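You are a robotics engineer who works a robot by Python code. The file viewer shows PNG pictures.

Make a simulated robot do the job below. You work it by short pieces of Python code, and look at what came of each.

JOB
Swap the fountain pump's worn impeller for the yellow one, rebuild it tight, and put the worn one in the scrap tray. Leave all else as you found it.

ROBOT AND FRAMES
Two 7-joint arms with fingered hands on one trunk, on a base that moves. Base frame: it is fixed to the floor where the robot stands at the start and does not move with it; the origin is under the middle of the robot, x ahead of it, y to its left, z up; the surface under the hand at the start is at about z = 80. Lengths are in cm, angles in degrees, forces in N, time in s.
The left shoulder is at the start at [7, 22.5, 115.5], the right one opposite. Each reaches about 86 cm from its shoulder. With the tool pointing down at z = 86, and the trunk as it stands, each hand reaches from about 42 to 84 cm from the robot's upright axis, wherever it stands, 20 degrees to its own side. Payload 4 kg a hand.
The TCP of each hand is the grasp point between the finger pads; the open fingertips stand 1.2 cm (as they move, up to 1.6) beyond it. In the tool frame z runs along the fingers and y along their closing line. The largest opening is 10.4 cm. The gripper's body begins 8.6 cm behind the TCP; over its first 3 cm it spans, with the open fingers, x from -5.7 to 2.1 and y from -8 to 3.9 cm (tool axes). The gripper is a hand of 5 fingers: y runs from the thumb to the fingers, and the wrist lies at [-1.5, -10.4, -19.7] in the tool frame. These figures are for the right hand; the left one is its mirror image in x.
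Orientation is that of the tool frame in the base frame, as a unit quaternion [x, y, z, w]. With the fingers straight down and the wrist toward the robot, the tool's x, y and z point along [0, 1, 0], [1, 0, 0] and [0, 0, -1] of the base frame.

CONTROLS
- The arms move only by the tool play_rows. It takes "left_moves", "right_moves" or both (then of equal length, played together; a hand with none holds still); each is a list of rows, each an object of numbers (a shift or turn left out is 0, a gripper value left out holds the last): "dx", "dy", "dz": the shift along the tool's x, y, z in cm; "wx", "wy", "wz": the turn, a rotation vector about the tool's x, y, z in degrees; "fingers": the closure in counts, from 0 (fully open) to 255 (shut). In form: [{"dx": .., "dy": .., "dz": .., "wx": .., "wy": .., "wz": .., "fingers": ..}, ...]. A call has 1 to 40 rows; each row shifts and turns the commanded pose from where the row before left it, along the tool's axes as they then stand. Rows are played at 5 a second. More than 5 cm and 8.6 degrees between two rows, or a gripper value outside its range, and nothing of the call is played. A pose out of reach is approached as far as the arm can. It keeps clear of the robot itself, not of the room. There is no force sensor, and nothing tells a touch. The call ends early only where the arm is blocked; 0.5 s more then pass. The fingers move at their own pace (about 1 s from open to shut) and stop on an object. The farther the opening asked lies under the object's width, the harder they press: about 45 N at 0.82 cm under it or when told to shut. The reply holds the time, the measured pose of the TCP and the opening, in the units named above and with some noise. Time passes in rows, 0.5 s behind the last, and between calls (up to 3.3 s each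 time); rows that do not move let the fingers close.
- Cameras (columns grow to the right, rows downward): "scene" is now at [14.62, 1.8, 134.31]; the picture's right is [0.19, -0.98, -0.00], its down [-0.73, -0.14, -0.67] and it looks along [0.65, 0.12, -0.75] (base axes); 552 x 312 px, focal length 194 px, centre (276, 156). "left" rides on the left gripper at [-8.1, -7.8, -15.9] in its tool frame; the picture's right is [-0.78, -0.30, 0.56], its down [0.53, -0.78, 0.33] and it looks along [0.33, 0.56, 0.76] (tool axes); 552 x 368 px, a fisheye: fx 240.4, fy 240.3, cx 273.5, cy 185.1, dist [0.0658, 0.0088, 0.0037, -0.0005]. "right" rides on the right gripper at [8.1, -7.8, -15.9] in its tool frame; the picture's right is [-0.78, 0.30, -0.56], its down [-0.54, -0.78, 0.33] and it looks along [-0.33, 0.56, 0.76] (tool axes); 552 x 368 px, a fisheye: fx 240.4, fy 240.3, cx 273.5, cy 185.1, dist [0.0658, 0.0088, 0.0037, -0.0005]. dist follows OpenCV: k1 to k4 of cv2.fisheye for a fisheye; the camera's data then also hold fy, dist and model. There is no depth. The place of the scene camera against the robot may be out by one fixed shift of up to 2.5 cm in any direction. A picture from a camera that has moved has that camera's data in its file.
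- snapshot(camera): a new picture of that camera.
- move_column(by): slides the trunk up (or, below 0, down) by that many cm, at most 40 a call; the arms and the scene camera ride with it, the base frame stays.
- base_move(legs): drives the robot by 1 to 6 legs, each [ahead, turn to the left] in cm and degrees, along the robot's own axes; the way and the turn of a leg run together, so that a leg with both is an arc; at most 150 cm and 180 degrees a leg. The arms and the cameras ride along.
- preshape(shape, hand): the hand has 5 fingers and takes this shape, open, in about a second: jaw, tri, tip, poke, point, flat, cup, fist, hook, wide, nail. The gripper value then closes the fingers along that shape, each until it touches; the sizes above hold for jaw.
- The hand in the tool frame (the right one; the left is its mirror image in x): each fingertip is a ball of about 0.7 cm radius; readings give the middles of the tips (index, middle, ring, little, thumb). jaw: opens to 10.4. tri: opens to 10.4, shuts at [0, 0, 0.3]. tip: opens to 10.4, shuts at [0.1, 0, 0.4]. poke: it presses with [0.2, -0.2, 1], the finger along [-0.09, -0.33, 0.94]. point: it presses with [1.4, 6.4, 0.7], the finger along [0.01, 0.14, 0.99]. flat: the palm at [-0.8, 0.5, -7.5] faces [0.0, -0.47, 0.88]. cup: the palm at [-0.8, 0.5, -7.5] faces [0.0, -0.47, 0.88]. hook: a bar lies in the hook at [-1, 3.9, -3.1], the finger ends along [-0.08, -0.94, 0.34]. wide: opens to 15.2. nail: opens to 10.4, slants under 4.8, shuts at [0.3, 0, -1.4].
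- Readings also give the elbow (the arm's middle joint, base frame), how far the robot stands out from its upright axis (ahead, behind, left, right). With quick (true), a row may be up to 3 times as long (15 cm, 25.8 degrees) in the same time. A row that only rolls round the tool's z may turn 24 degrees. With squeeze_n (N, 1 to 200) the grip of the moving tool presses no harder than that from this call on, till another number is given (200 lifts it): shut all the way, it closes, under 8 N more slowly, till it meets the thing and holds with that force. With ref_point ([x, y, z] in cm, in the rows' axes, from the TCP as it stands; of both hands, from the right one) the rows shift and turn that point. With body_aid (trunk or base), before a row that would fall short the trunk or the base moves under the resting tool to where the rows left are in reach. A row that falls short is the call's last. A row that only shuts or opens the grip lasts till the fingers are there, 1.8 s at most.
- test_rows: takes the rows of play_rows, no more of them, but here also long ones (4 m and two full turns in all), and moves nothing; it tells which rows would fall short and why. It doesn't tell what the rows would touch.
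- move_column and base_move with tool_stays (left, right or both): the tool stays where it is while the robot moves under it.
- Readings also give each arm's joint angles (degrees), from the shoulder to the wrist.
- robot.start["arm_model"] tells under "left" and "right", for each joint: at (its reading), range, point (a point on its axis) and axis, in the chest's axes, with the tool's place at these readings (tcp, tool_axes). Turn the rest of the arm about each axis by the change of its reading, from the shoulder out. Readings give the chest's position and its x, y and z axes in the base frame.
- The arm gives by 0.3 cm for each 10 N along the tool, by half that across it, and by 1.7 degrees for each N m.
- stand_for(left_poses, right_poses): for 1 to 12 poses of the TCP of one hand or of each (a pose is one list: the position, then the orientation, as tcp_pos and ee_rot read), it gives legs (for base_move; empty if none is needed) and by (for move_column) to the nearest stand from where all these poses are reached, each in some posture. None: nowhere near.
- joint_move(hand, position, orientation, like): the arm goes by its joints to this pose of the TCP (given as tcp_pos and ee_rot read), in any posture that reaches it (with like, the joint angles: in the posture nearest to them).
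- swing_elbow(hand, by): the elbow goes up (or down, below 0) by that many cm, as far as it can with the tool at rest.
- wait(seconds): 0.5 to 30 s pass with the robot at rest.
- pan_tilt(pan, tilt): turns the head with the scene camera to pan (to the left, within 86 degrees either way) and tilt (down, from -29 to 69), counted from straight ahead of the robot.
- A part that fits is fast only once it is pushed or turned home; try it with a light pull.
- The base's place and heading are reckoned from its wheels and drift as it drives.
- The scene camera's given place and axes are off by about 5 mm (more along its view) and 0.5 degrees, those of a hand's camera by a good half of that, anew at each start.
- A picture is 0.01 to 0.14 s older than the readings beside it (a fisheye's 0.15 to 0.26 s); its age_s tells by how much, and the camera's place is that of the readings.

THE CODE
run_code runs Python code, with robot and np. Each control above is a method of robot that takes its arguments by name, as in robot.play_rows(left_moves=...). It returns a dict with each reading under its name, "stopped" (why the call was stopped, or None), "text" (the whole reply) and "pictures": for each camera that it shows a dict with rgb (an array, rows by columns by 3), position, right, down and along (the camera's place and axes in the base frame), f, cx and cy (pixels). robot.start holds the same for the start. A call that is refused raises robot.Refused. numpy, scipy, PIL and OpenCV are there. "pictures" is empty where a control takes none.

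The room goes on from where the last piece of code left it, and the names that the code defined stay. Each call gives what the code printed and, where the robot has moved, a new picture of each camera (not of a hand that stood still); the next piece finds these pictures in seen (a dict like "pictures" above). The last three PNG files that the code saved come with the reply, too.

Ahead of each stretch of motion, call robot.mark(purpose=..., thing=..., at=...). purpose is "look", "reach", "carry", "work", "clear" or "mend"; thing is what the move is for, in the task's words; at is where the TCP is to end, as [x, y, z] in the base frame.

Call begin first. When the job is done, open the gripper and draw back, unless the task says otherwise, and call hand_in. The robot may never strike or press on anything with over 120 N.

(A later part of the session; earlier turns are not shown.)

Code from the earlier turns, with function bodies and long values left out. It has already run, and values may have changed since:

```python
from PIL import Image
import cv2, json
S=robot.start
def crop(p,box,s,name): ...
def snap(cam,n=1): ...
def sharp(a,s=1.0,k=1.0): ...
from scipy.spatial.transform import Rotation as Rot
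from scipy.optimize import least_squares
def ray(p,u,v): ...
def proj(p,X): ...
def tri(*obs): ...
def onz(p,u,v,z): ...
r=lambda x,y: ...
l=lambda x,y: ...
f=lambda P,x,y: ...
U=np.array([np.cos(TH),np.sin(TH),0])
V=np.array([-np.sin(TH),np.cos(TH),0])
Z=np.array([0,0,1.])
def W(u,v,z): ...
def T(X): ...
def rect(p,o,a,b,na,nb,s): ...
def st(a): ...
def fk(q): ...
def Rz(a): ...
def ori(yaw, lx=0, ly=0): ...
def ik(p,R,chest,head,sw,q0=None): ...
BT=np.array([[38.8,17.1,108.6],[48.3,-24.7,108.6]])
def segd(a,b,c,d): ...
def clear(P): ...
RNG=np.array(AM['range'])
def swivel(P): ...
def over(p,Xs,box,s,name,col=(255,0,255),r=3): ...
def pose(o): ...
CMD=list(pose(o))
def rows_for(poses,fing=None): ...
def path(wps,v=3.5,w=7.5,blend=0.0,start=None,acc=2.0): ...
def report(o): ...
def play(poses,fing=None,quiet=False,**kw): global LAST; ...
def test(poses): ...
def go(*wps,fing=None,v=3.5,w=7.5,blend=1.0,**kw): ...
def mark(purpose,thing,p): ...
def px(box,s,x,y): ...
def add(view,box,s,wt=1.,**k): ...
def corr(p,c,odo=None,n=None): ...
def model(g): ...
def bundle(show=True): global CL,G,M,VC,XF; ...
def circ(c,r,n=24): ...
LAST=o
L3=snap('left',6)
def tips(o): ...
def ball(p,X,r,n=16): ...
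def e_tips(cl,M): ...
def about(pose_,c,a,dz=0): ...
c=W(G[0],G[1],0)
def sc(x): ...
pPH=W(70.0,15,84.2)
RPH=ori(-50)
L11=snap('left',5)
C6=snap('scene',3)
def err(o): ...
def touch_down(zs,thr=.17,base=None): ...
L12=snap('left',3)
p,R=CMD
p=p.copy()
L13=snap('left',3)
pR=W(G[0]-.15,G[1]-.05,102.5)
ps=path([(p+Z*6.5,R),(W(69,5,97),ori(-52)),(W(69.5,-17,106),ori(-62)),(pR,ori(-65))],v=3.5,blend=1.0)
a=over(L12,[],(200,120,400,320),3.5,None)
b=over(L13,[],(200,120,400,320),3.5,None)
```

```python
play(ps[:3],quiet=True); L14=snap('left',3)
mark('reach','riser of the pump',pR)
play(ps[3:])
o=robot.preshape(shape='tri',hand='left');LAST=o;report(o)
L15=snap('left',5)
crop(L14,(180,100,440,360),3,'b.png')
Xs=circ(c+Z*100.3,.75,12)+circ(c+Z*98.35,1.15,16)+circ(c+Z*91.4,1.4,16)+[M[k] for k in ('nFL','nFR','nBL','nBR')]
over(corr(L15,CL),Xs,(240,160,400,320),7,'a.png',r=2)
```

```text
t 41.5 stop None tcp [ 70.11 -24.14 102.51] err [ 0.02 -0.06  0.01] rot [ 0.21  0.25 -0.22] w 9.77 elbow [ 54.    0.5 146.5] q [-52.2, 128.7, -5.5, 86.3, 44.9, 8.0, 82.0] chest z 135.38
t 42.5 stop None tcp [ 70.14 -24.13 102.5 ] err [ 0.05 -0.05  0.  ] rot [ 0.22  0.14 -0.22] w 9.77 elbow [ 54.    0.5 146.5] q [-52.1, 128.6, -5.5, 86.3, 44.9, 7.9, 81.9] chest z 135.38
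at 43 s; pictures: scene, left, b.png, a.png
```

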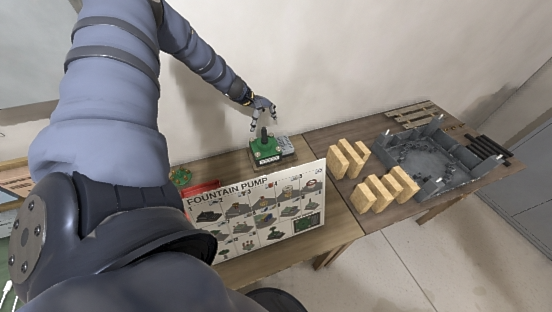

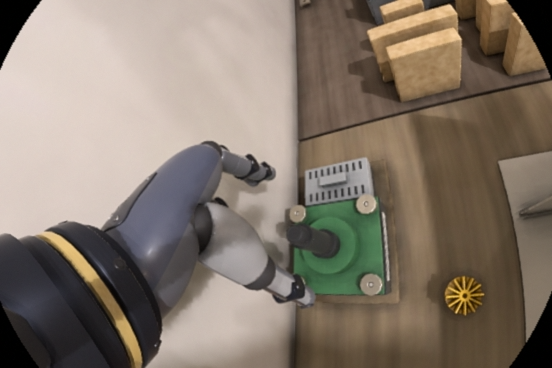

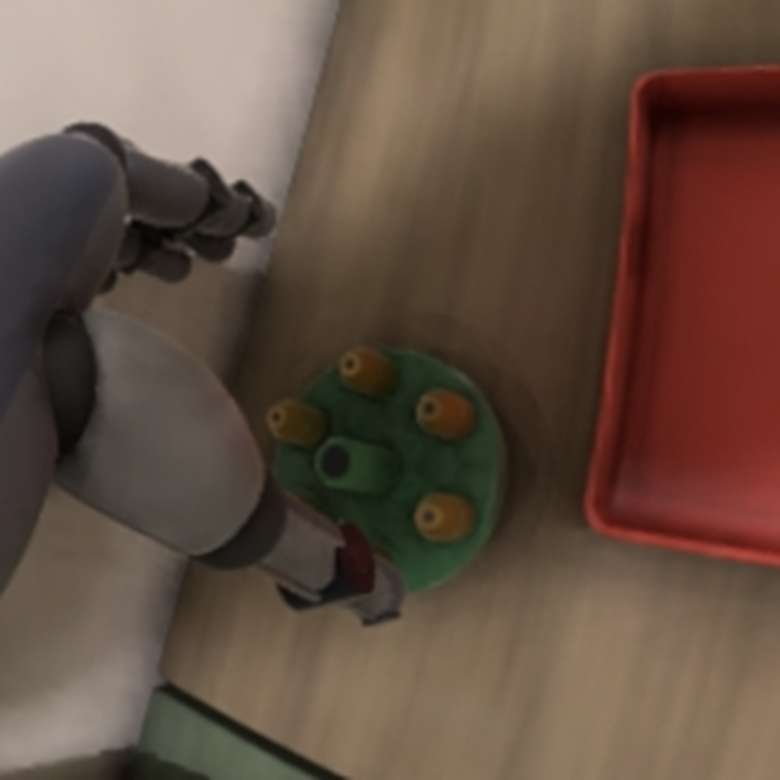

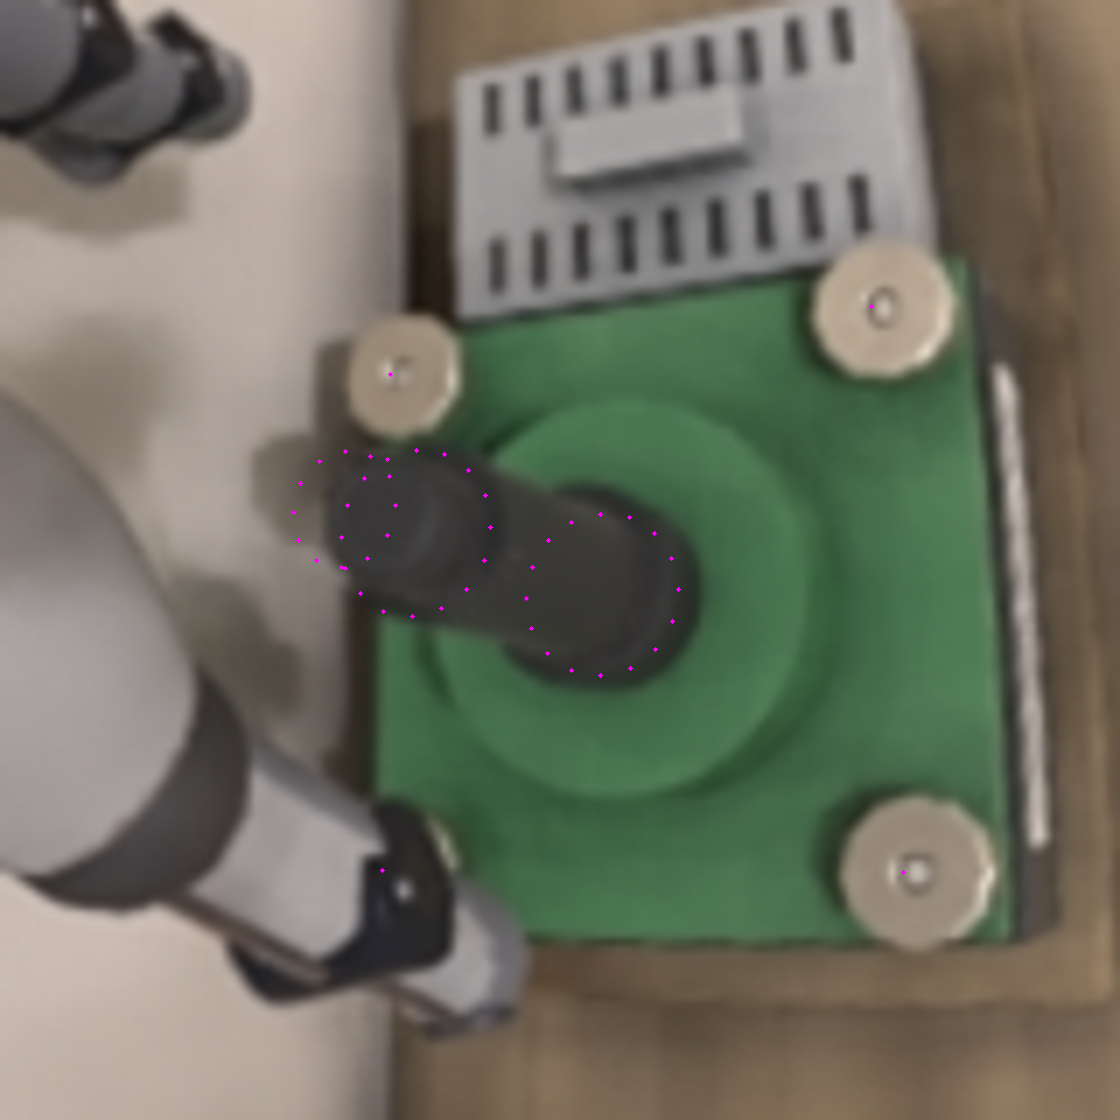

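```python
HEAD=-49.2
def fkw(q):
    ch=np.array(LAST['chest position']);Rc=np.array(LAST['chest axes']).T
    a,B,P=fk(q);return Rc@a+ch,Rc@B,P@Rc.T+ch
HP=np.array([[-.85,5.8,.3],[.9,5.9,.3],[0,-5.9,.2],[5.8,4,-3],[5.8,4,-9],[-2.4,4,-9],[-9.5,-8.5,-17],[1.5,-10.4,-19.7]])
qa=np.array(LAST['left_joint angles']);print(T(fkw(qa)[0]))
pT=W(70.1,-24.1,102.5)
qb,e,P=ik(pT,ori(-65),np.array(LAST['chest position']),HEAD,-10,np.array([27,75,-38,86,75,-43,4.]));print(qb,e)
for t in np.linspace(0,1,11):
    a,B,P=fkw(qa+(qb-qa)*t);H=T(HP@B.T+a);print(round(t,1),T(a),'max u',H[:,0].max().round(1),'min z',H[:,2].min().round(1),T(P[3]).round(0))
pG=W(70.1,-24.1,96.8)
print(test(path([(pG,ori(-65)),(pG+Z,ori(15)),(pG+Z*6,ori(0))])))
```

```text
[ 70.31 -24.2  102.53]
[ 17.19  70.99 -21.42  87.12  70.58 -48.99   2.39] 1.172145015960784e-13
0.0 [ 70.31 -24.2  102.53] max u 77.3 min z 102.2 [ 54.   0. 146.]
0.1 [ 74.56 -22.05 105.1 ] max u 81.2 min z 104.4 [ 54.   4. 146.]
0.2 [ 77.73 -19.56 106.84] max u 84.1 min z 105.9 [ 54.   8. 146.]
0.3 [ 79.82 -17.13 107.65] max u 86.0 min z 106.5 [ 54.  11. 144.]
0.4 [ 80.86 -15.16 107.57] max u 86.9 min z 106.4 [ 54.  14. 142.]
0.5 [ 80.93 -13.99 106.76] max u 87.0 min z 105.7 [ 54.  16. 140.]
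0.6 [ 80.12 -13.86 105.5 ] max u 86.3 min z 104.6 [ 54.  17. 137.]
0.7 [ 78.54 -14.89 104.11] max u 85.0 min z 103.4 [ 53.  18. 134.]
0.8 [ 76.28 -17.06 102.95] max u 83.0 min z 102.5 [ 53.  17. 131.]
0.9 [ 73.44 -20.22 102.32] max u 80.3 min z 102.1 [ 53.  16. 128.]
1.0 [ 70.09 -24.13 102.49] max u 77.0 min z 102.2 [ 53.  14. 125.]
left hand would fall short: row 13 (row 13: joint 1, 2 at its end (1 is at the shoulder); short by 0.1 cm and 4.0 degrees; another posture of the arm reaches the last pose; with body_aid the robot looks for a place from which the rows are in reach)
left fingertips at the last pose, as now bent (base frame): [[79.4, -6.6, 102.4], [79.5, -4.9, 102.4], [72.7, -4.8, 108.4], [72.3, -3.8, 108.9], [68.3, -8.5, 102.6]]
at 45 s; pictures: scene
```

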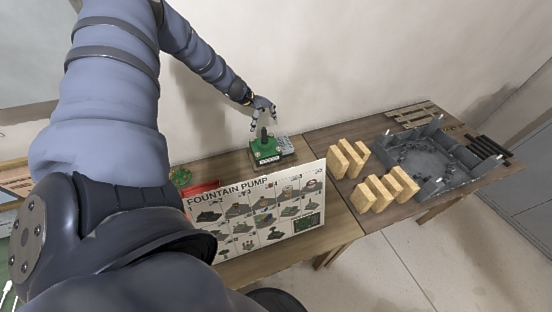

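```python
pG=W(G[0]-.2,G[1]+.05,96.6);RG=ori(-65)
mark('reach','riser of the pump',pG)
ps=path([(pG,RG)],v=2.0)
play(ps,list(np.linspace(40,130,len(ps))));print(LAST['left_fingertips'])
L16=snap('left',3)
o=play([(pG,RG)],255,squeeze_n=40);print(o['left_fingertips'])
L17=snap('left',3)
mark('work','riser of the pump',pG+Z*.7)
ps=[about((pG,RG),pG,a,z) for a,z in ((3,.3),(10,.6),(18,.7),(26,.7),(33,.7))]
print(test(ps))
o=play(ps);print(o['left_fingertips'])
L18=snap('left',3)
Image.fromarray(np.hstack([over(x,[],(220,150,380,310),3,None) for x in (L16,L17,L18)])).save('a.png')
```

```text
t 46.7 stop None tcp [ 70.43 -23.9   96.62] err [0.39 0.08 0.02] rot [ 0.22  0.14 -0.22] w 5.66 elbow [ 56.    1.3 140.7] q [-66.4, 122.7, 8.5, 80.8, 43.7, 4.8, 76.6] chest z 135.39
[[-0.91, 3.49, 0.35], [0.97, 3.51, 0.31], [2.51, -0.76, -5.65], [3.64, -0.9, -6.2], [0.0, -3.61, 0.23]]
t 48.8 stop None tcp [ 70.58 -23.87  96.63] err [0.54 0.11 0.03] rot [0.34 0.03 0.04] w 1.49 elbow [ 55.7   1.6 140.8] q [-66.5, 122.4, 8.9, 80.8, 43.6, 4.5, 76.4] chest z 135.44
[[-1.0, 1.36, 0.45], [0.64, 1.33, 0.42], [2.48, -0.76, -5.98], [3.63, -0.66, -6.68], [-0.26, -1.61, 0.15]]
every row is in reach
left fingertips at the last pose, as now bent (base frame): [[74.9, -8.4, 97.0], [75.4, -6.7, 97.0], [74.0, -4.4, 103.4], [74.4, -3.4, 104.0], [72.3, -6.7, 97.2]]
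t 50.3 stop None tcp [ 70.5  -23.58  96.78] err [ 0.46  0.4  -0.52] rot [ 0.28 -0.38  0.27] w 0.64 elbow [ 56.    2.5 139.8] q [-67.9, 119.7, 19.1, 90.1, 40.3, -28.4, 102.9] chest z 135.41
[[-1.18, 1.36, 0.55], [1.08, 0.65, 0.23], [2.44, -0.33, -6.63], [3.68, -0.46, -7.19], [0.54, -1.18, 0.17]]
at 50 s; pictures: scene, left, a.png
```

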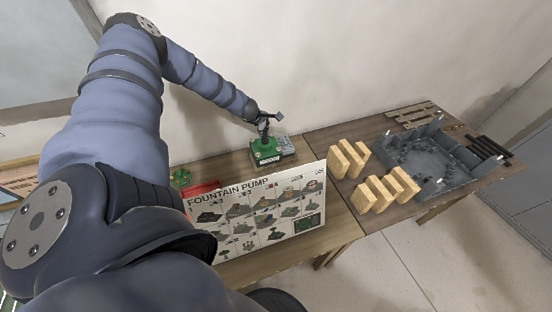

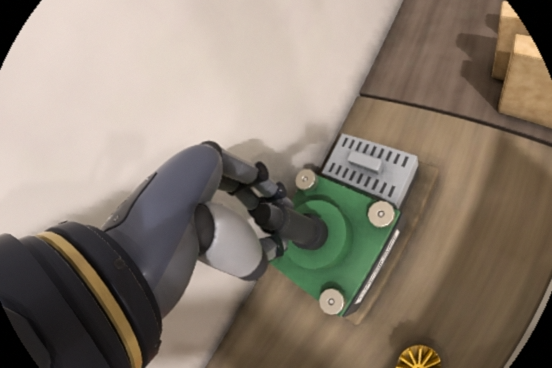

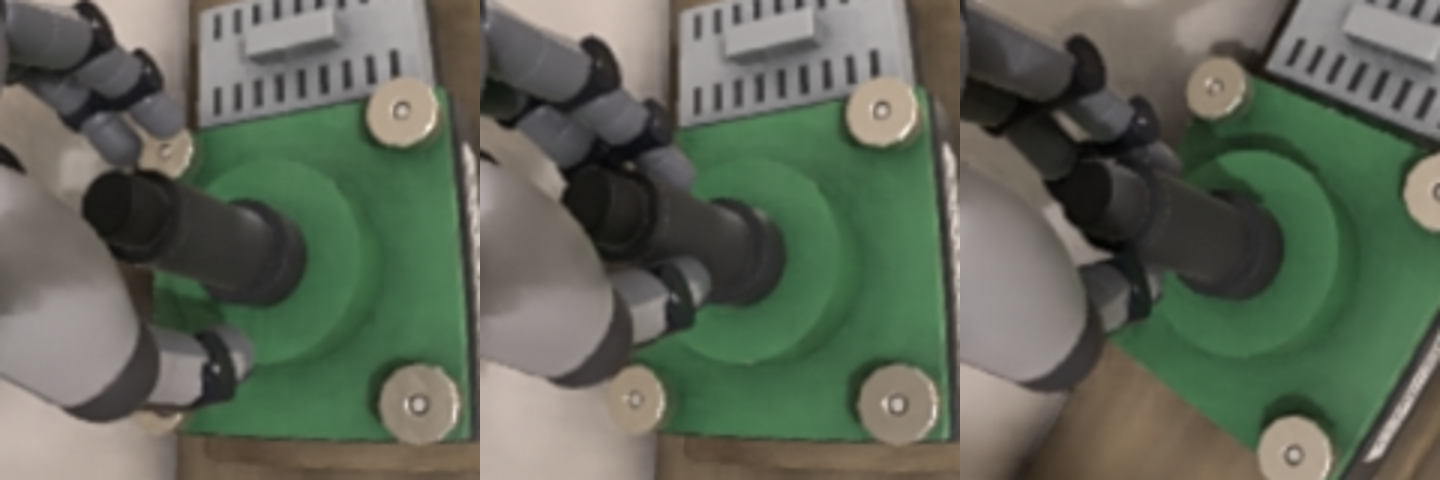

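```python
p,R=CMD;p=p.copy();p[2]=96.8
mark('mend','riser of the pump',W(60,-22,106))
play([(p,R)],110)
qa=np.array(LAST['left_joint angles']);ch=np.array(LAST['chest position'])
def ik_near(p,R,q0):
    Rc=np.array(LAST['chest axes']).T;pc=Rc.T@(p-np.array(LAST['chest position']));Rt=Rc.T@R
    def res(q):
        a,B,P=fk(q);return np.r_[a-pc,Rot.from_matrix(B@Rt.T).as_rotvec()*20,(q-q0)*.001]
    s=least_squares(res,np.clip(q0,RNG[:,0]+.1,RNG[:,1]-.1),bounds=(RNG[:,0],RNG[:,1]),max_nfev=60);return s.x
def jpath(qa,qb):
    mu=-1e9;mz=1e9;mc=1e9
    for t in np.linspace(0,1,13):
        a,B,P=fkw(qa+(qb-qa)*t);H=T(HP@B.T+a);mu=max(mu,H[:,0].max());mz=min(mz,H[:,2].min());mc=min(mc,clear(P),min(segd(h,h,*BT) for h in HP@B.T+a))
    return round(mu,1),round(mz,1),round(mc,1)
for s in ((62,-22,107),(58,-20,108),(62,-14,107)):
    q1=ik_near(W(*s),ori(-50),qa)
    for e_ in ((62,-22,107),(66,-24,104),(70,-24,103)):
        q2,e,P=ik(W(*e_),ori(-65),ch,HEAD,-5,np.array([27,75,-38,86,75,-43,4.]))
        print(s,e_,q1.round(0),q2.round(0),jpath(q1,q2))
```

```text
t 51.0 stop None tcp [ 70.54 -23.64  96.76] err [ 0.5   0.34 -0.04] rot [-0.17 -0.19 -0.05] w 1.4 elbow [ 55.7   1.4 140.6] q [-65.9, 122.4, 14.7, 89.9, 39.2, -26.0, 107.4] chest z 135.04
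(62, -22, 107) (62, -22, 107) [-30. 127. -12. 114.  35. -20. 102.] [ 132.   91. -147.  110.   68.  -42.   27.] (np.float64(77.4), np.float64(103.4), np.float64(16.9))
(62, -22, 107) (66, -24, 104) [-30. 127. -12. 114.  35. -20. 102.] [ 12.  76. -20.  98.  67. -48.  14.] (np.float64(76.7), np.float64(103.7), np.float64(16.9))
(62, -22, 107) (70, -24, 103) [-30. 127. -12. 114.  35. -20. 102.] [ 22.  75. -29.  88.  73. -46.   4.] (np.float64(80.4), np.float64(102.7), np.float64(16.9))
(58, -20, 108) (62, -22, 107) [-23. 127. -17. 124.  30. -25. 106.] [ 132.   91. -147.  110.   68.  -42.   27.] (np.float64(73.7), np.float64(103.7), np.float64(12.8))
(58, -20, 108) (66, -24, 104) [-23. 127. -17. 124.  30. -25. 106.] [ 12.  76. -20.  98.  67. -48.  14.] (np.float64(74.7), np.float64(103.7), np.float64(12.8))
(58, -20, 108) (70, -24, 103) [-23. 127. -17. 124.  30. -25. 106.] [ 22.  75. -29.  88.  73. -46.   4.] (np.float64(78.7), np.float64(102.7), np.float64(12.8))
(62, -14, 107) (62, -22, 107) [-66.  73.  55. 120.  56. -52.  38.] [ 132.   91. -147.  110.   68.  -42.   27.] (np.float64(69.0), np.float64(104.8), np.float64(11.6))
(62, -14, 107) (66, -24, 104) [-66.  73.  55. 120.  56. -52.  38.] [ 12.  76. -20.  98.  67. -48.  14.] (np.float64(72.9), np.float64(103.2), np.float64(16.4))
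(62, -14, 107) (70, -24, 103) [-66.  73.  55. 120.  56. -52.  38.] [ 22.  75. -29.  88.  73. -46.   4.] (np.float64(76.9), np.float64(101.9), np.float64(16.8))
at 51 s; pictures: scene, left
```

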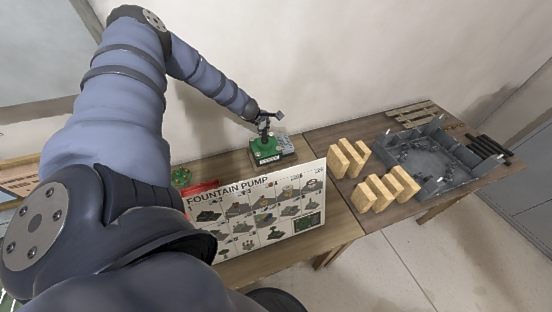

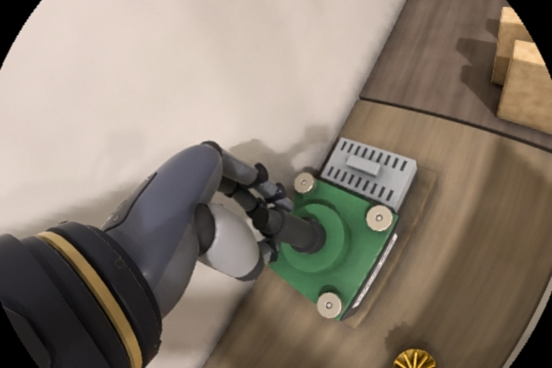

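```python
o=play([tuple(CMD)],110);print(o['left_fingertips'])
p,R=CMD
ps=path([(p+Z*6,R),(W(61,-22,107),ori(-50))],v=3,blend=.8)
print(test(ps))
o=play(ps)
qa=np.array(LAST['left_joint angles'])
for e_ in ((64,-24,105),(66,-24,104),(68,-24,103.5)):
    q2,e,P=ik(W(*e_),ori(-65),np.array(LAST['chest position']),HEAD,-8,np.array([27,75,-38,86,75,-43,4.]));print(e_,q2.round(0),jpath(qa,q2))
```

```text
t 52.0 stop None tcp [ 70.23 -24.04  96.81] err [ 0.19 -0.06  0.01] rot [-0.06 -0.15 -0.05] w 5.88 elbow [ 55.6   1.2 140.7] q [-66.0, 122.8, 14.8, 89.9, 39.5, -25.9, 107.4] chest z 135.05
[[-0.76, 3.65, 0.35], [0.83, 3.62, 0.4], [2.52, -0.79, -5.63], [3.54, -0.77, -6.25], [-0.02, -3.58, 0.28]]
every row is in reach
left fingertips at the last pose, as now bent (base frame): [[67.2, -10.0, 106.7], [68.1, -8.6, 106.7], [65.6, -4.7, 112.7], [66.2, -3.8, 113.3], [61.7, -5.0, 106.8]]
t 53.9 stop None tcp [ 61.24 -21.81 107.03] err [0.24 0.19 0.03] rot [-0.09 -0.14  0.14] w 5.84 elbow [ 53.    8.7 148.9] q [-27.8, 120.4, -9.6, 115.7, 41.3, -25.4, 90.9] chest z 135.4
(64, -24, 105) [  6.  75. -12. 103.  64. -52.  17.] (np.float64(73.6), np.float64(104.7), np.float64(16.2))
(66, -24, 104) [  9.  74. -15.  98.  66. -50.  13.] (np.float64(75.3), np.float64(103.7), np.float64(16.2))
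(68, -24, 103.5) [ 13.  73. -19.  93.  69. -49.   8.] (np.float64(77.2), np.float64(103.2), np.float64(16.2))
at 54 s; pictures: scene, left
```

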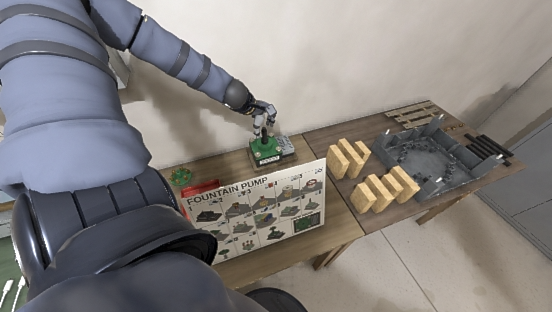

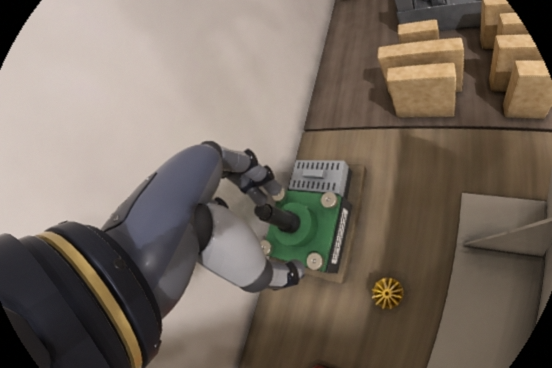

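```python
pe=W(66,-24,104);Re=ori(-65)
q2,e,P=ik(pe,Re,np.array(LAST['chest position']),HEAD,-8,np.array([27,75,-38,86,75,-43,4.]))
mark('mend','riser of the pump',pe)
o=robot.joint_move(hand='left',position=[float(x) for x in pe],orientation=[float(x) for x in Rot.from_matrix(Re).as_quat()],like=[float(x) for x in q2])
LAST=o;CMD[:]=[pe,Re];report(o)
L19=snap('left',5)
Xs=circ(c+Z*99.7,.8,12)+circ(c+Z*98.35,1.15,16)+circ(c+Z*91.4,1.45,16)+[M[k] for k in ('nFL','nFR','nBL','nBR')]
over(corr(L19,CL),Xs,(220,160,380,320),7,'a.png',r=2)
```

```text
t 56.0 stop None tcp [ 65.95 -23.98 104.03] err [-0.05  0.02  0.03] rot [ 0.35 -0.08  0.14] w 5.84 elbow [ 52.7  15.3 125.9] q [9.8, 73.5, -15.4, 97.8, 65.6, -51.1, 12.6] chest z 135.4
at 56 s; pictures: scene, left, a.png
```

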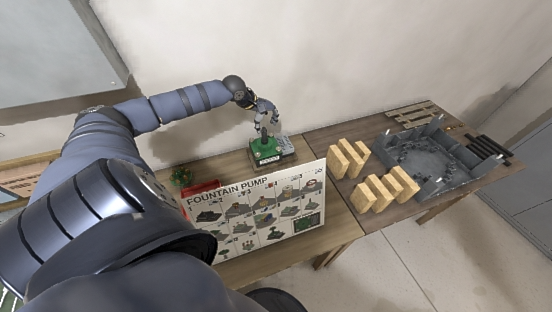

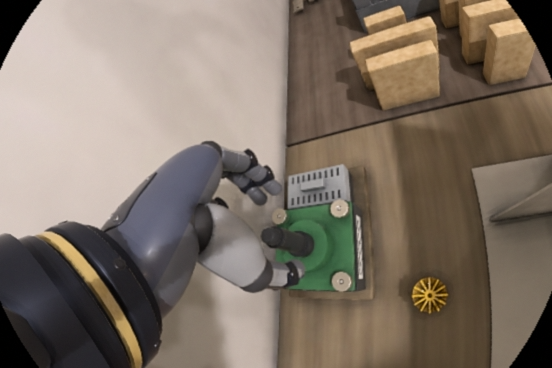

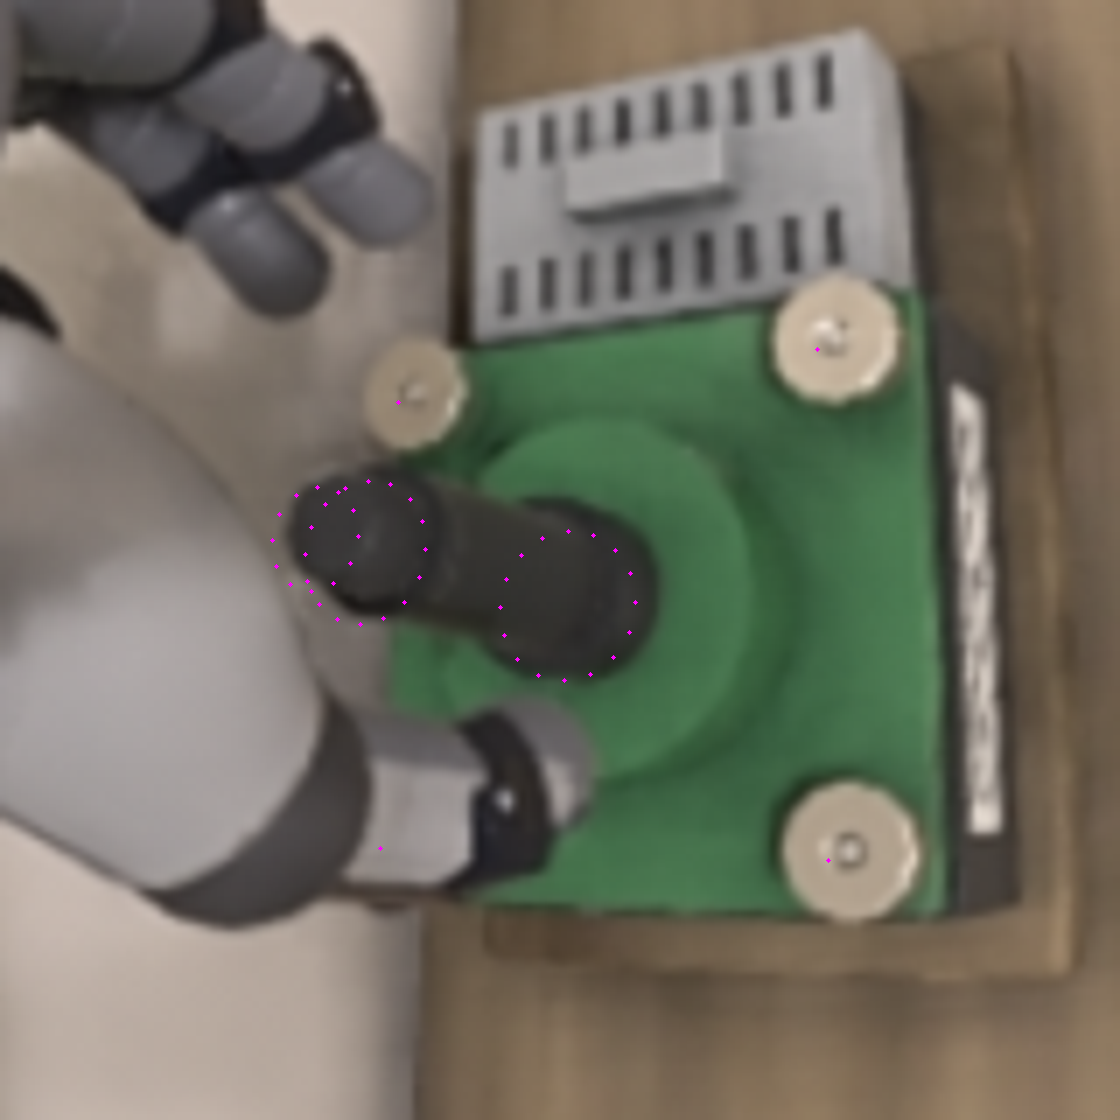

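```python
ims=[]
for Lx in (L3,L15,L19):
    Lc=corr(Lx,CL);row=[]
    for k in ('nFL','imp','foot','tBR'):
        q=proj(Lc,M[k])[0];x,y=int(q[0]),int(q[1]);row.append(over(Lc,[M[k]],(x-16,y-16,x+16,y+16),9,None))
    ims.append(np.hstack(row))
Image.fromarray(np.vstack(ims)).save('a.png')
print(LAST['robot x, y, heading'],LAST['chest position'],LAST['chest axes'])
```

```text
[-0.09, -0.16, -49.1] [0.16, -0.12, 135.4] [[0.653, -0.7573, -0.0002], [0.7573, 0.653, -0.0001], [0.0002, -0.0001, 1.0]]
at 56 s; pictures: a.png
```

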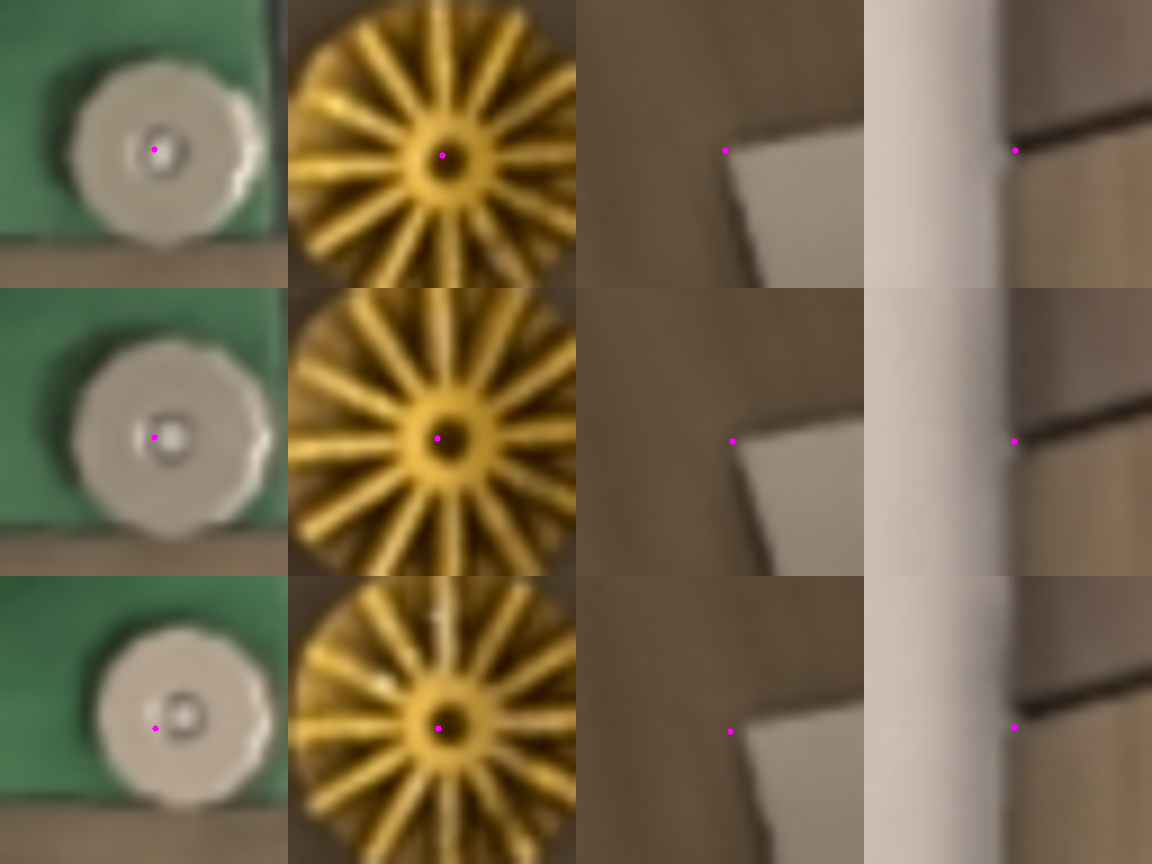

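```python
def mount(p,o):
    t,R=pose(o);return R.T@(p['position']-t),R.T@np.c_[p['right'],p['down'],p['along']]
Rs=np.array([[0,1,0],[1,0,0],[0,0,-1.]])
mp,mB=mount(S['pictures']['left'],S);print(mp,mB.round(4));mp2,mB2=mount(L19,LAST);print(mp2,np.degrees(Rot.from_matrix(mB.T@mB2).as_rotvec()))
MP=(mp+mp2)/2;MB=Rot.from_matrix([mB,mB2]).mean().as_matrix()
def cam_at(p,t,R):
    q=dict(p);B=R@MB;q.update(position=t+R@MP,right=B[:,0],down=B[:,1],along=B[:,2]);return corr(q,CL)
def look(n=4,w=.5):
    # w: weight of the commanded pose against the reading
    p=snap('left',n);t,R=pose(LAST)
    t=t+(CMD[0]-t)*w;R=R@Rot.from_rotvec(Rot.from_matrix(R.T@CMD[1]).as_rotvec()*w).as_matrix()
    q=cam_at(p,t,R);q['tcp']=(t,R);return q
from scipy.ndimage import map_coordinates
def samp(p,X):
    q=proj(p,X.reshape(-1,3));return np.stack([map_coordinates(p['rgb'][...,k].astype(float),[q[:,1],q[:,0]],order=1,mode='nearest') for k in range(3)],-1).reshape(X.shape[:-1]+(3,))
def fit_disc(p,X0,r,score,rng=.6,ang=None,d=.1):
    th=np.linspace(0,2*np.pi,48,endpoint=False) if ang is None else np.radians(ang)
    D=np.cos(th)[:,None]*U+np.sin(th)[:,None]*V;X=np.array(X0,float)
    for g in (rng,rng/4,rng/16):
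        a=np.linspace(-g,g,9);C=X+a[:,None,None]*U+a[None,:,None]*V
        s=(score(samp(p,C[:,:,None]+D*(r-d)))-score(samp(p,C[:,:,None]+D*(r+d)))).mean(-1)
        i,j=np.unravel_index(s.argmax(),s.shape);X=C[i,j]
    return X,s.max()
beige=lambda a:np.clip((a[...,0]-.75*a[...,1])/(a.sum(-1)+30)*600,-10,55)+.15*a[...,0]
ZN=G[4]
for w in (0,1):
    Lx=look(4,w);r_={k:fit_disc(Lx,M[k],1.2,beige) for k in ('nFL','nFR','nBR')}
    print(w,{k:(T(v[0]),T(v[0]-M[k]),round(v[1])) for k,v in r_.items()})
    print([T(onz(Lx,*px((220,160),7,*a),ZN)) for a in ((850,850),(835,338),(414,393))])
```

```text
[ -7.93  -7.8  -16.02] [[-0.78  0.54  0.33]
 [-0.3  -0.78  0.56]
 [ 0.56  0.33  0.76]]
[ -8.05  -7.97 -15.89] [ 0.04  0.14 -0.06]
0 {'nFL': (array([ 65.29, -19.62,  90.23]), array([-0.09, -0.32,  0.  ]), 34), 'nFR': (array([ 65.42, -29.03,  90.23]), array([-0.09, -0.14,  0.  ]), 26), 'nBR': (array([ 74.69, -28.84,  90.23]), array([-0.41, -0.08,  0.  ]), 16)}
[array([ 65.11, -19.53,  90.23]), array([ 65.29, -29.12,  90.23]), array([ 74.88, -28.99,  90.23])]
1 {'nFL': (array([ 65.31, -19.71,  90.23]), array([-0.08, -0.41,  0.  ]), 35), 'nFR': (array([ 65.07, -29.05,  90.23]), array([-0.44, -0.16,  0.  ]), 25), 'nBR': (array([ 74.68, -28.95,  90.23]), array([-0.42, -0.2 ,  0.  ]), 16)}
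[array([ 65.13, -19.64,  90.23]), array([ 65.3 , -29.23,  90.23]), array([ 74.89, -29.11,  90.23])]
at 56 s; pictures: none, as the robot has not moved
```

```python
MP=np.array([-8.1,-7.8,-15.9])
def fit_disc(p,X0,r,rng=.7,ang=None,d=.08,cap=45,rin=.65,ref=None):
    th=np.linspace(0,2*np.pi,48,endpoint=False) if ang is None else np.radians(ang)
    D=np.cos(th)[:,None]*U+np.sin(th)[:,None]*V;X=np.array(X0,float)
    for it,g in enumerate((rng,rng/3,rng/9,rng/27)):
        col=np.median(samp(p,X+D*r*rin),0) if ref is None else np.array(ref)
        a=np.linspace(-g,g,11);C=X+a[:,None,None]*U+a[None,:,None]*V
        A=samp(p,C[:,:,None]+D*(r-d));B=samp(p,C[:,:,None]+D*(r+d))
        e=np.linalg.norm(A-B,axis=-1);di=np.linalg.norm(samp(p,C[:,:,None]+D*(r-2.5*d))-col,axis=-1)
        s=(np.sqrt(e)*np.exp(-(di/cap/1.5)**2)).mean(-1)
        i,j=np.unravel_index(s.argmax(),s.shape);X=C[i,j]
    return X,s.max()
def topview(p,X,half,s,marks=(),rs=()):
    n=int(2*half*s);im=rect(p,X+half*U+half*V,-V,-U,n,n,s)
    for m in marks:
        d=T(m-X);cc=((half-d[1])*s,(half-d[0])*s)
        cv2.circle(im,(int(cc[0]*16),int(cc[1]*16)),2*16,(255,0,255),-1,cv2.LINE_AA,4)
        for r_ in rs:
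            for t in np.linspace(0,2*np.pi,36,endpoint=False): cv2.circle(im,(int((cc[0]+r_*s*np.cos(t))*16),int((cc[1]+r_*s*np.sin(t))*16)),20,(255,0,255),-1,cv2.LINE_AA,4)
    return im
Lx=look(5);ims=[]
for k in ('nFL','nFR','nBR'):
    X,s_=fit_disc(Lx,M[k],1.2);print(k,T(X),T(X-M[k]),round(s_,1));ims.append(topview(Lx,X,2,110,[X],[1.2]))
Image.fromarray(np.hstack(ims)).save('a.png')
print([T(onz(Lx,*px((220,160),7,*a),ZN)) for a in ((850,850),(835,338),(414,393))])
```

```text
nFL [ 65.07 -19.7   90.23] [-0.31 -0.39  0.  ] 9.2
nFR [ 65.23 -29.29  90.23] [-0.28 -0.4   0.  ] 8.8
nBR [ 74.72 -29.13  90.23] [-0.38 -0.37  0.  ] 5.9
[array([ 65.04, -19.71,  90.23]), array([ 65.21, -29.28,  90.23]), array([ 74.78, -29.16,  90.23])]
at 56 s; pictures: a.png
```

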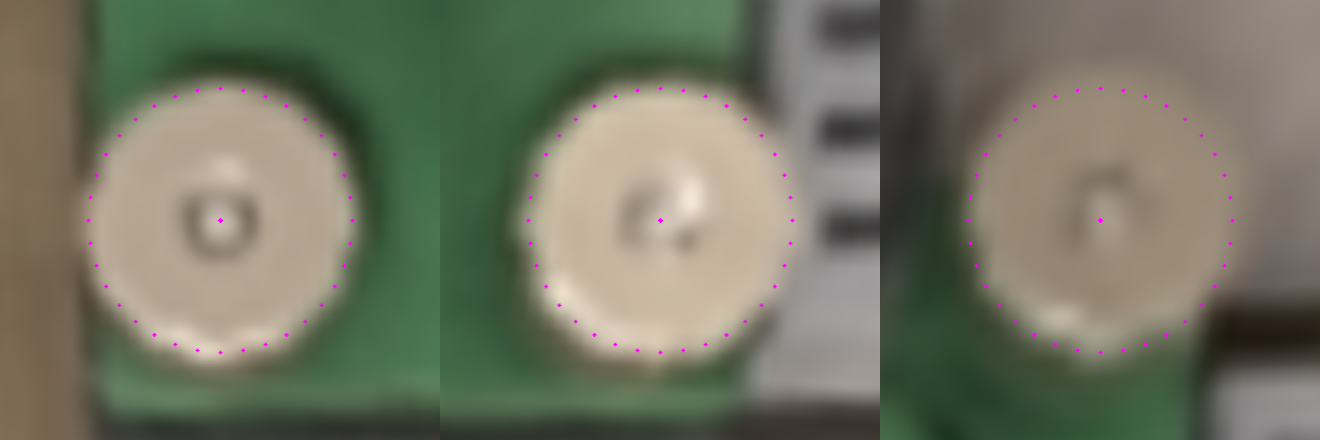

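```python
def pump(p,keys,show=None):
    Xs={k:fit_disc(p,M[k]+PD,1.25)[0] for k in keys};d=np.mean([Xs[k]-M[k] for k in keys],0)
    print({k:T(Xs[k]-M[k])[:2] for k in keys},'centre',T(W(G[0],G[1],0)+d)[:2])
    if show: Image.fromarray(np.hstack([topview(p,Xs[k],2,80,[Xs[k]],[1.25]) for k in keys])).save(show)
    return d
PD=W(-.32,-.38,0)
pG=W(G[0],G[1],96.6)+PD;RG=ori(-65)
mark('reach','riser of the pump',pG)
ps=path([(pG+Z*5.5,RG),(pG,RG)],v=2.0,blend=.6)
play(ps,list(np.linspace(110,150,len(ps))));print(LAST['left_fingertips'])
L20=look(4)
d=pump(L20,('nFL','nFR','nBL'),'b.png')
c=W(G[0],G[1],0)+d
Xs=circ(c+Z*99.7,.8,12)+circ(c+Z*98.35,1.15,16)+circ(c+Z*91.4,1.45,16)+sum([ball(L20,t,.7) for t in tips(LAST)[[0,1,4]]],[])
over(L20,Xs,(220,150,380,310),6,'a.png',r=2)
```

```text
t 57.6 stop None tcp [ 69.86 -24.66  96.56] err [-0.06 -0.25 -0.04] rot [ 0.24 -0.09  0.14] w 3.98 elbow [ 51.9  12.6 121.2] q [14.7, 63.3, -19.9, 81.9, 65.1, -46.5, -0.7] chest z 135.39
[[-0.83, 2.7, 0.44], [0.99, 2.81, 0.47], [2.51, -0.89, -5.47], [3.54, -0.77, -6.25], [0.01, -2.56, 0.22]]
{'nFL': array([-0.17, -0.17]), 'nFR': array([-0.12, -0.15]), 'nBL': array([-0.39,  0.08])} centre [ 70.01 -24.11]
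at 58 s; pictures: scene, left, b.png, a.png
```

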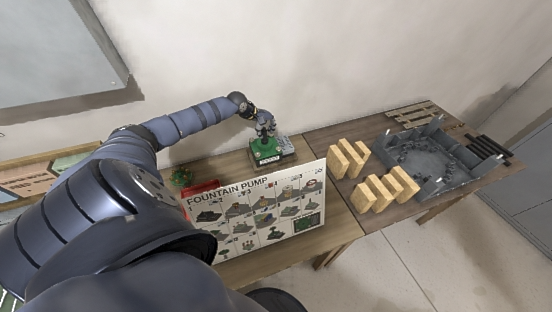

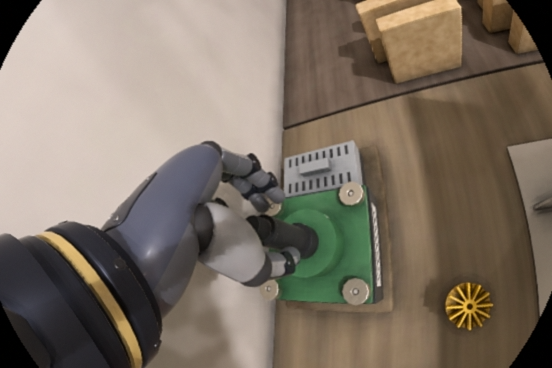

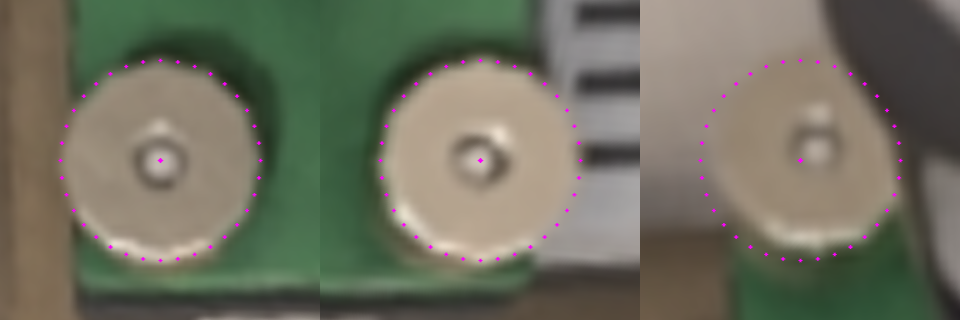

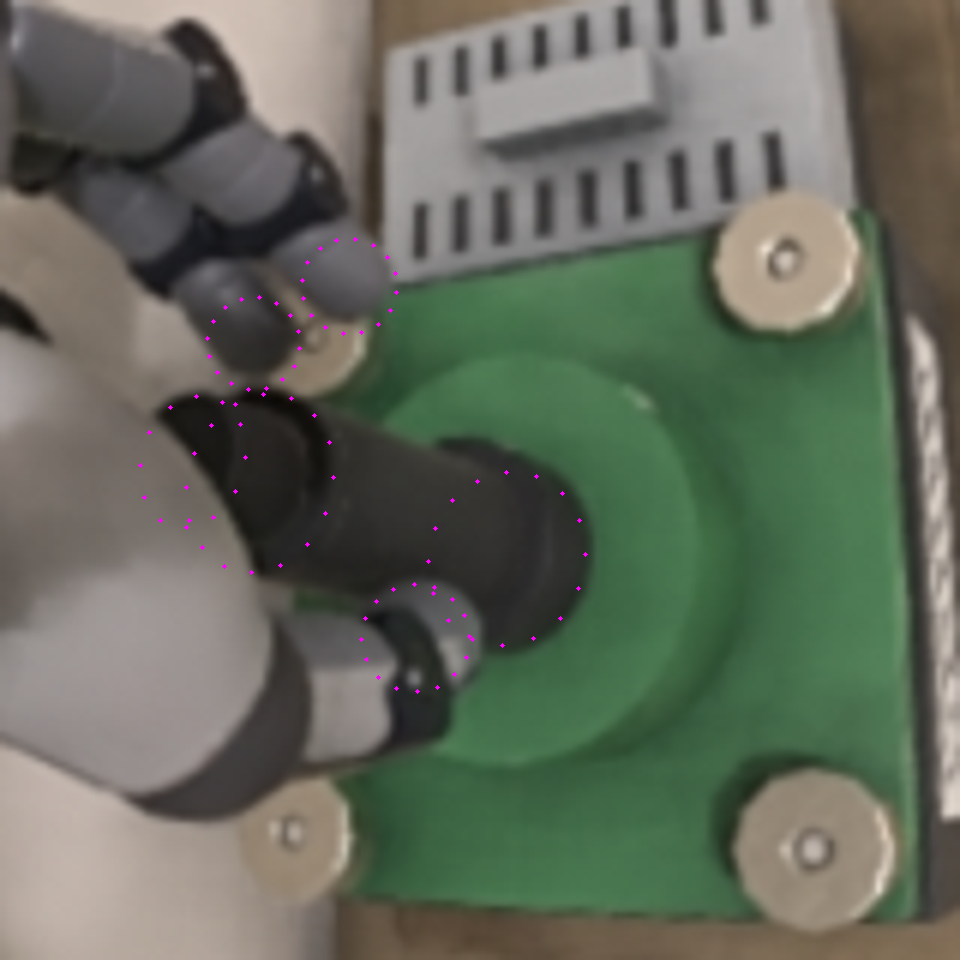

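```python
PD=W(-.18,-.2,0)
dl=W(70.06,-24.18,0)-L20['tcp'][0];dl[2]=0;print(T(dl))
pG=CMD[0]+dl
play([(pG,RG)],165,quiet=True)
o=play([(pG,RG)],255,squeeze_n=32);print(o['left_fingertips'])
L21=look(3)
mark('work','riser of the pump',pG+Z*.7)
ps=[about((pG,RG),pG,a,z) for a,z in ((3,.3),(10,.6),(18,.7),(26,.7),(33,.7))]
o=play(ps);print(o['left_fingertips'])
L22=look(3)
Image.fromarray(np.hstack([over(x,[],(220,150,380,310),4,None) for x in (L21,L22)])).save('a.png')
```

```text
[0.17 0.36 0.  ]
t 59.8 stop None tcp [ 69.93 -24.18  96.66] err [-0.16 -0.13  0.06] rot [ 0.35 -0.08  0.14] w 1.35 elbow [ 51.7  12.8 121.2] q [14.0, 63.9, -19.6, 82.1, 65.8, -46.2, -1.0] chest z 135.39
[[-0.95, 1.13, 0.44], [0.96, 1.45, 0.29], [2.56, -0.71, -6.07], [3.6, -0.83, -6.56], [0.01, -1.55, 0.3]]
t 61.3 stop None tcp [ 69.83 -24.75  96.73] err [-0.26 -0.69 -0.57] rot [-0.17  0.42 -0.3 ] w 1.1 elbow [ 50.5  11.3 118.4] q [13.0, 58.1, -16.8, 90.4, 33.4, -61.1, 46.7] chest z 135.23
[[-0.45, 0.8, 0.3], [1.1, 1.49, 0.37], [2.47, -0.38, -6.58], [3.74, -0.52, -6.98], [1.25, -1.66, 0.19]]
at 61 s; pictures: scene, right, left, a.png
```

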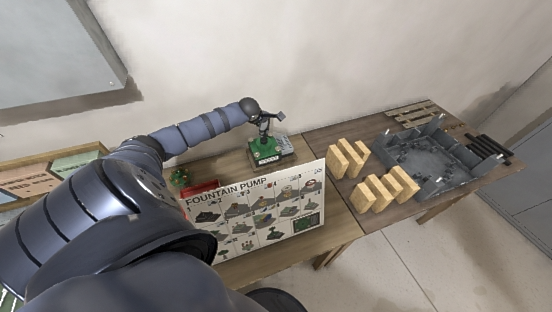

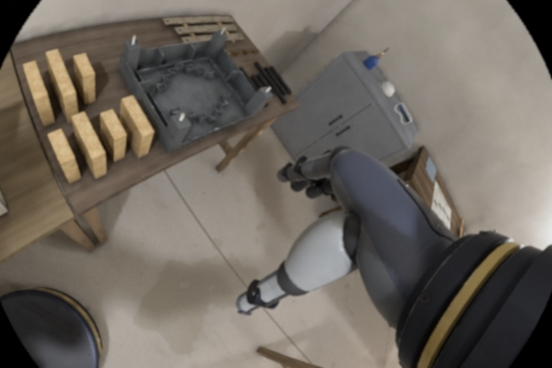

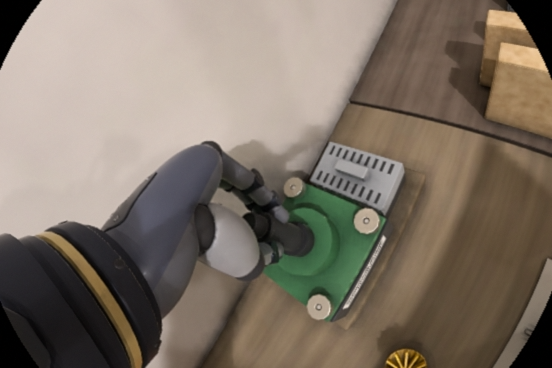

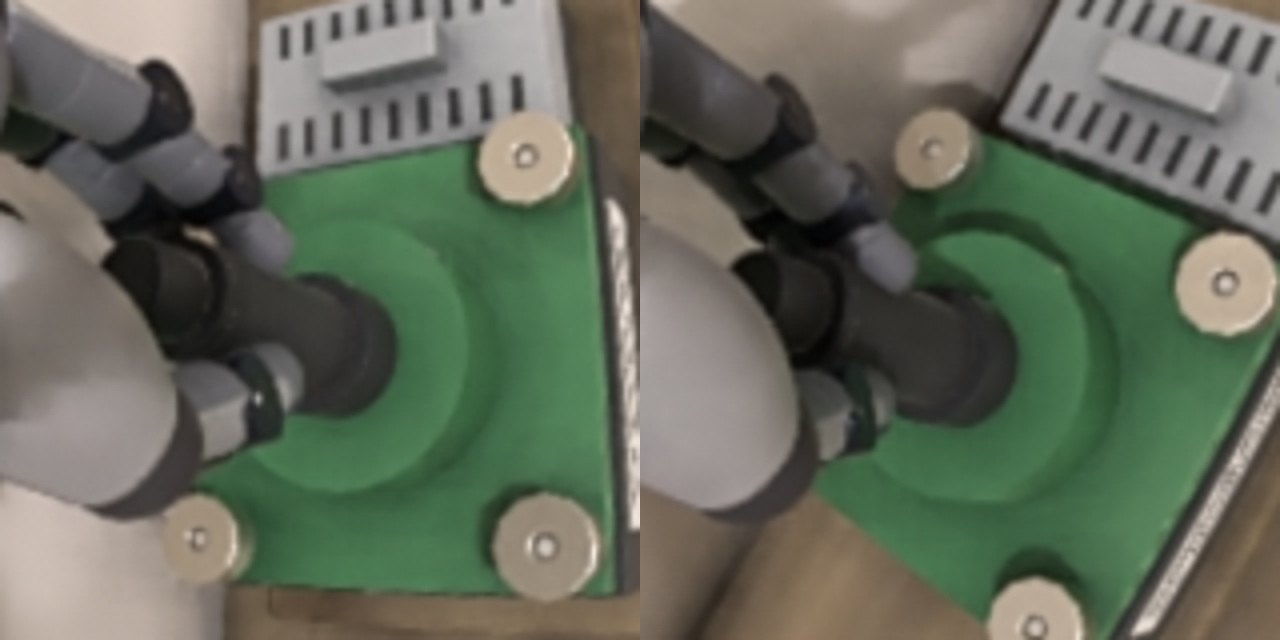

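```python
mark('mend','riser of the pump',pG)
ps=[about((pG,RG),pG,a,z) for a,z in ((26,.3),(17,.1),(8,0),(0,0))]
o=play(ps);print(o['left_fingertips'])
L23=look(4,0);L22b=dict(L22)
for x in (L21,L22,L23):
    d=pump(x,('nFL','nFR'))
Image.fromarray(np.hstack([over(x,[],(220,150,380,310),4,None) for x in (L21,L23)])).save('a.png')
ims=[topview(x,M['imp'],1.5,100,[M['imp']]) for x in (L20,L21,L23)];Image.fromarray(np.hstack(ims)).save('b.png')
```

```text
t 62.6 stop None tcp [ 70.49 -24.04  96.72] err [0.4  0.02 0.12] rot [-0.09 -0.24 -0.22] w 1.05 elbow [ 52.   12.7 121.6] q [14.3, 64.3, -20.2, 81.5, 67.2, -45.2, -2.4] chest z 135.39
[[-0.99, 0.98, 0.42], [0.5, 1.36, 0.21], [2.47, -0.38, -6.58], [3.74, -0.52, -6.98], [-0.71, -1.75, 0.35]]
{'nFL': array([-0.12, -0.18]), 'nFR': array([-0.07, -0.17])} centre [ 70.14 -24.21]
{'nFL': array([0.15, 0.06]), 'nFR': array([ 0.41, -0.04])} centre [ 70.52 -24.02]
{'nFL': array([ 0.12, -0.03]), 'nFR': array([ 0.17, -0.01])} centre [ 70.38 -24.05]
at 63 s; pictures: scene, right, left, a.png, b.png
```

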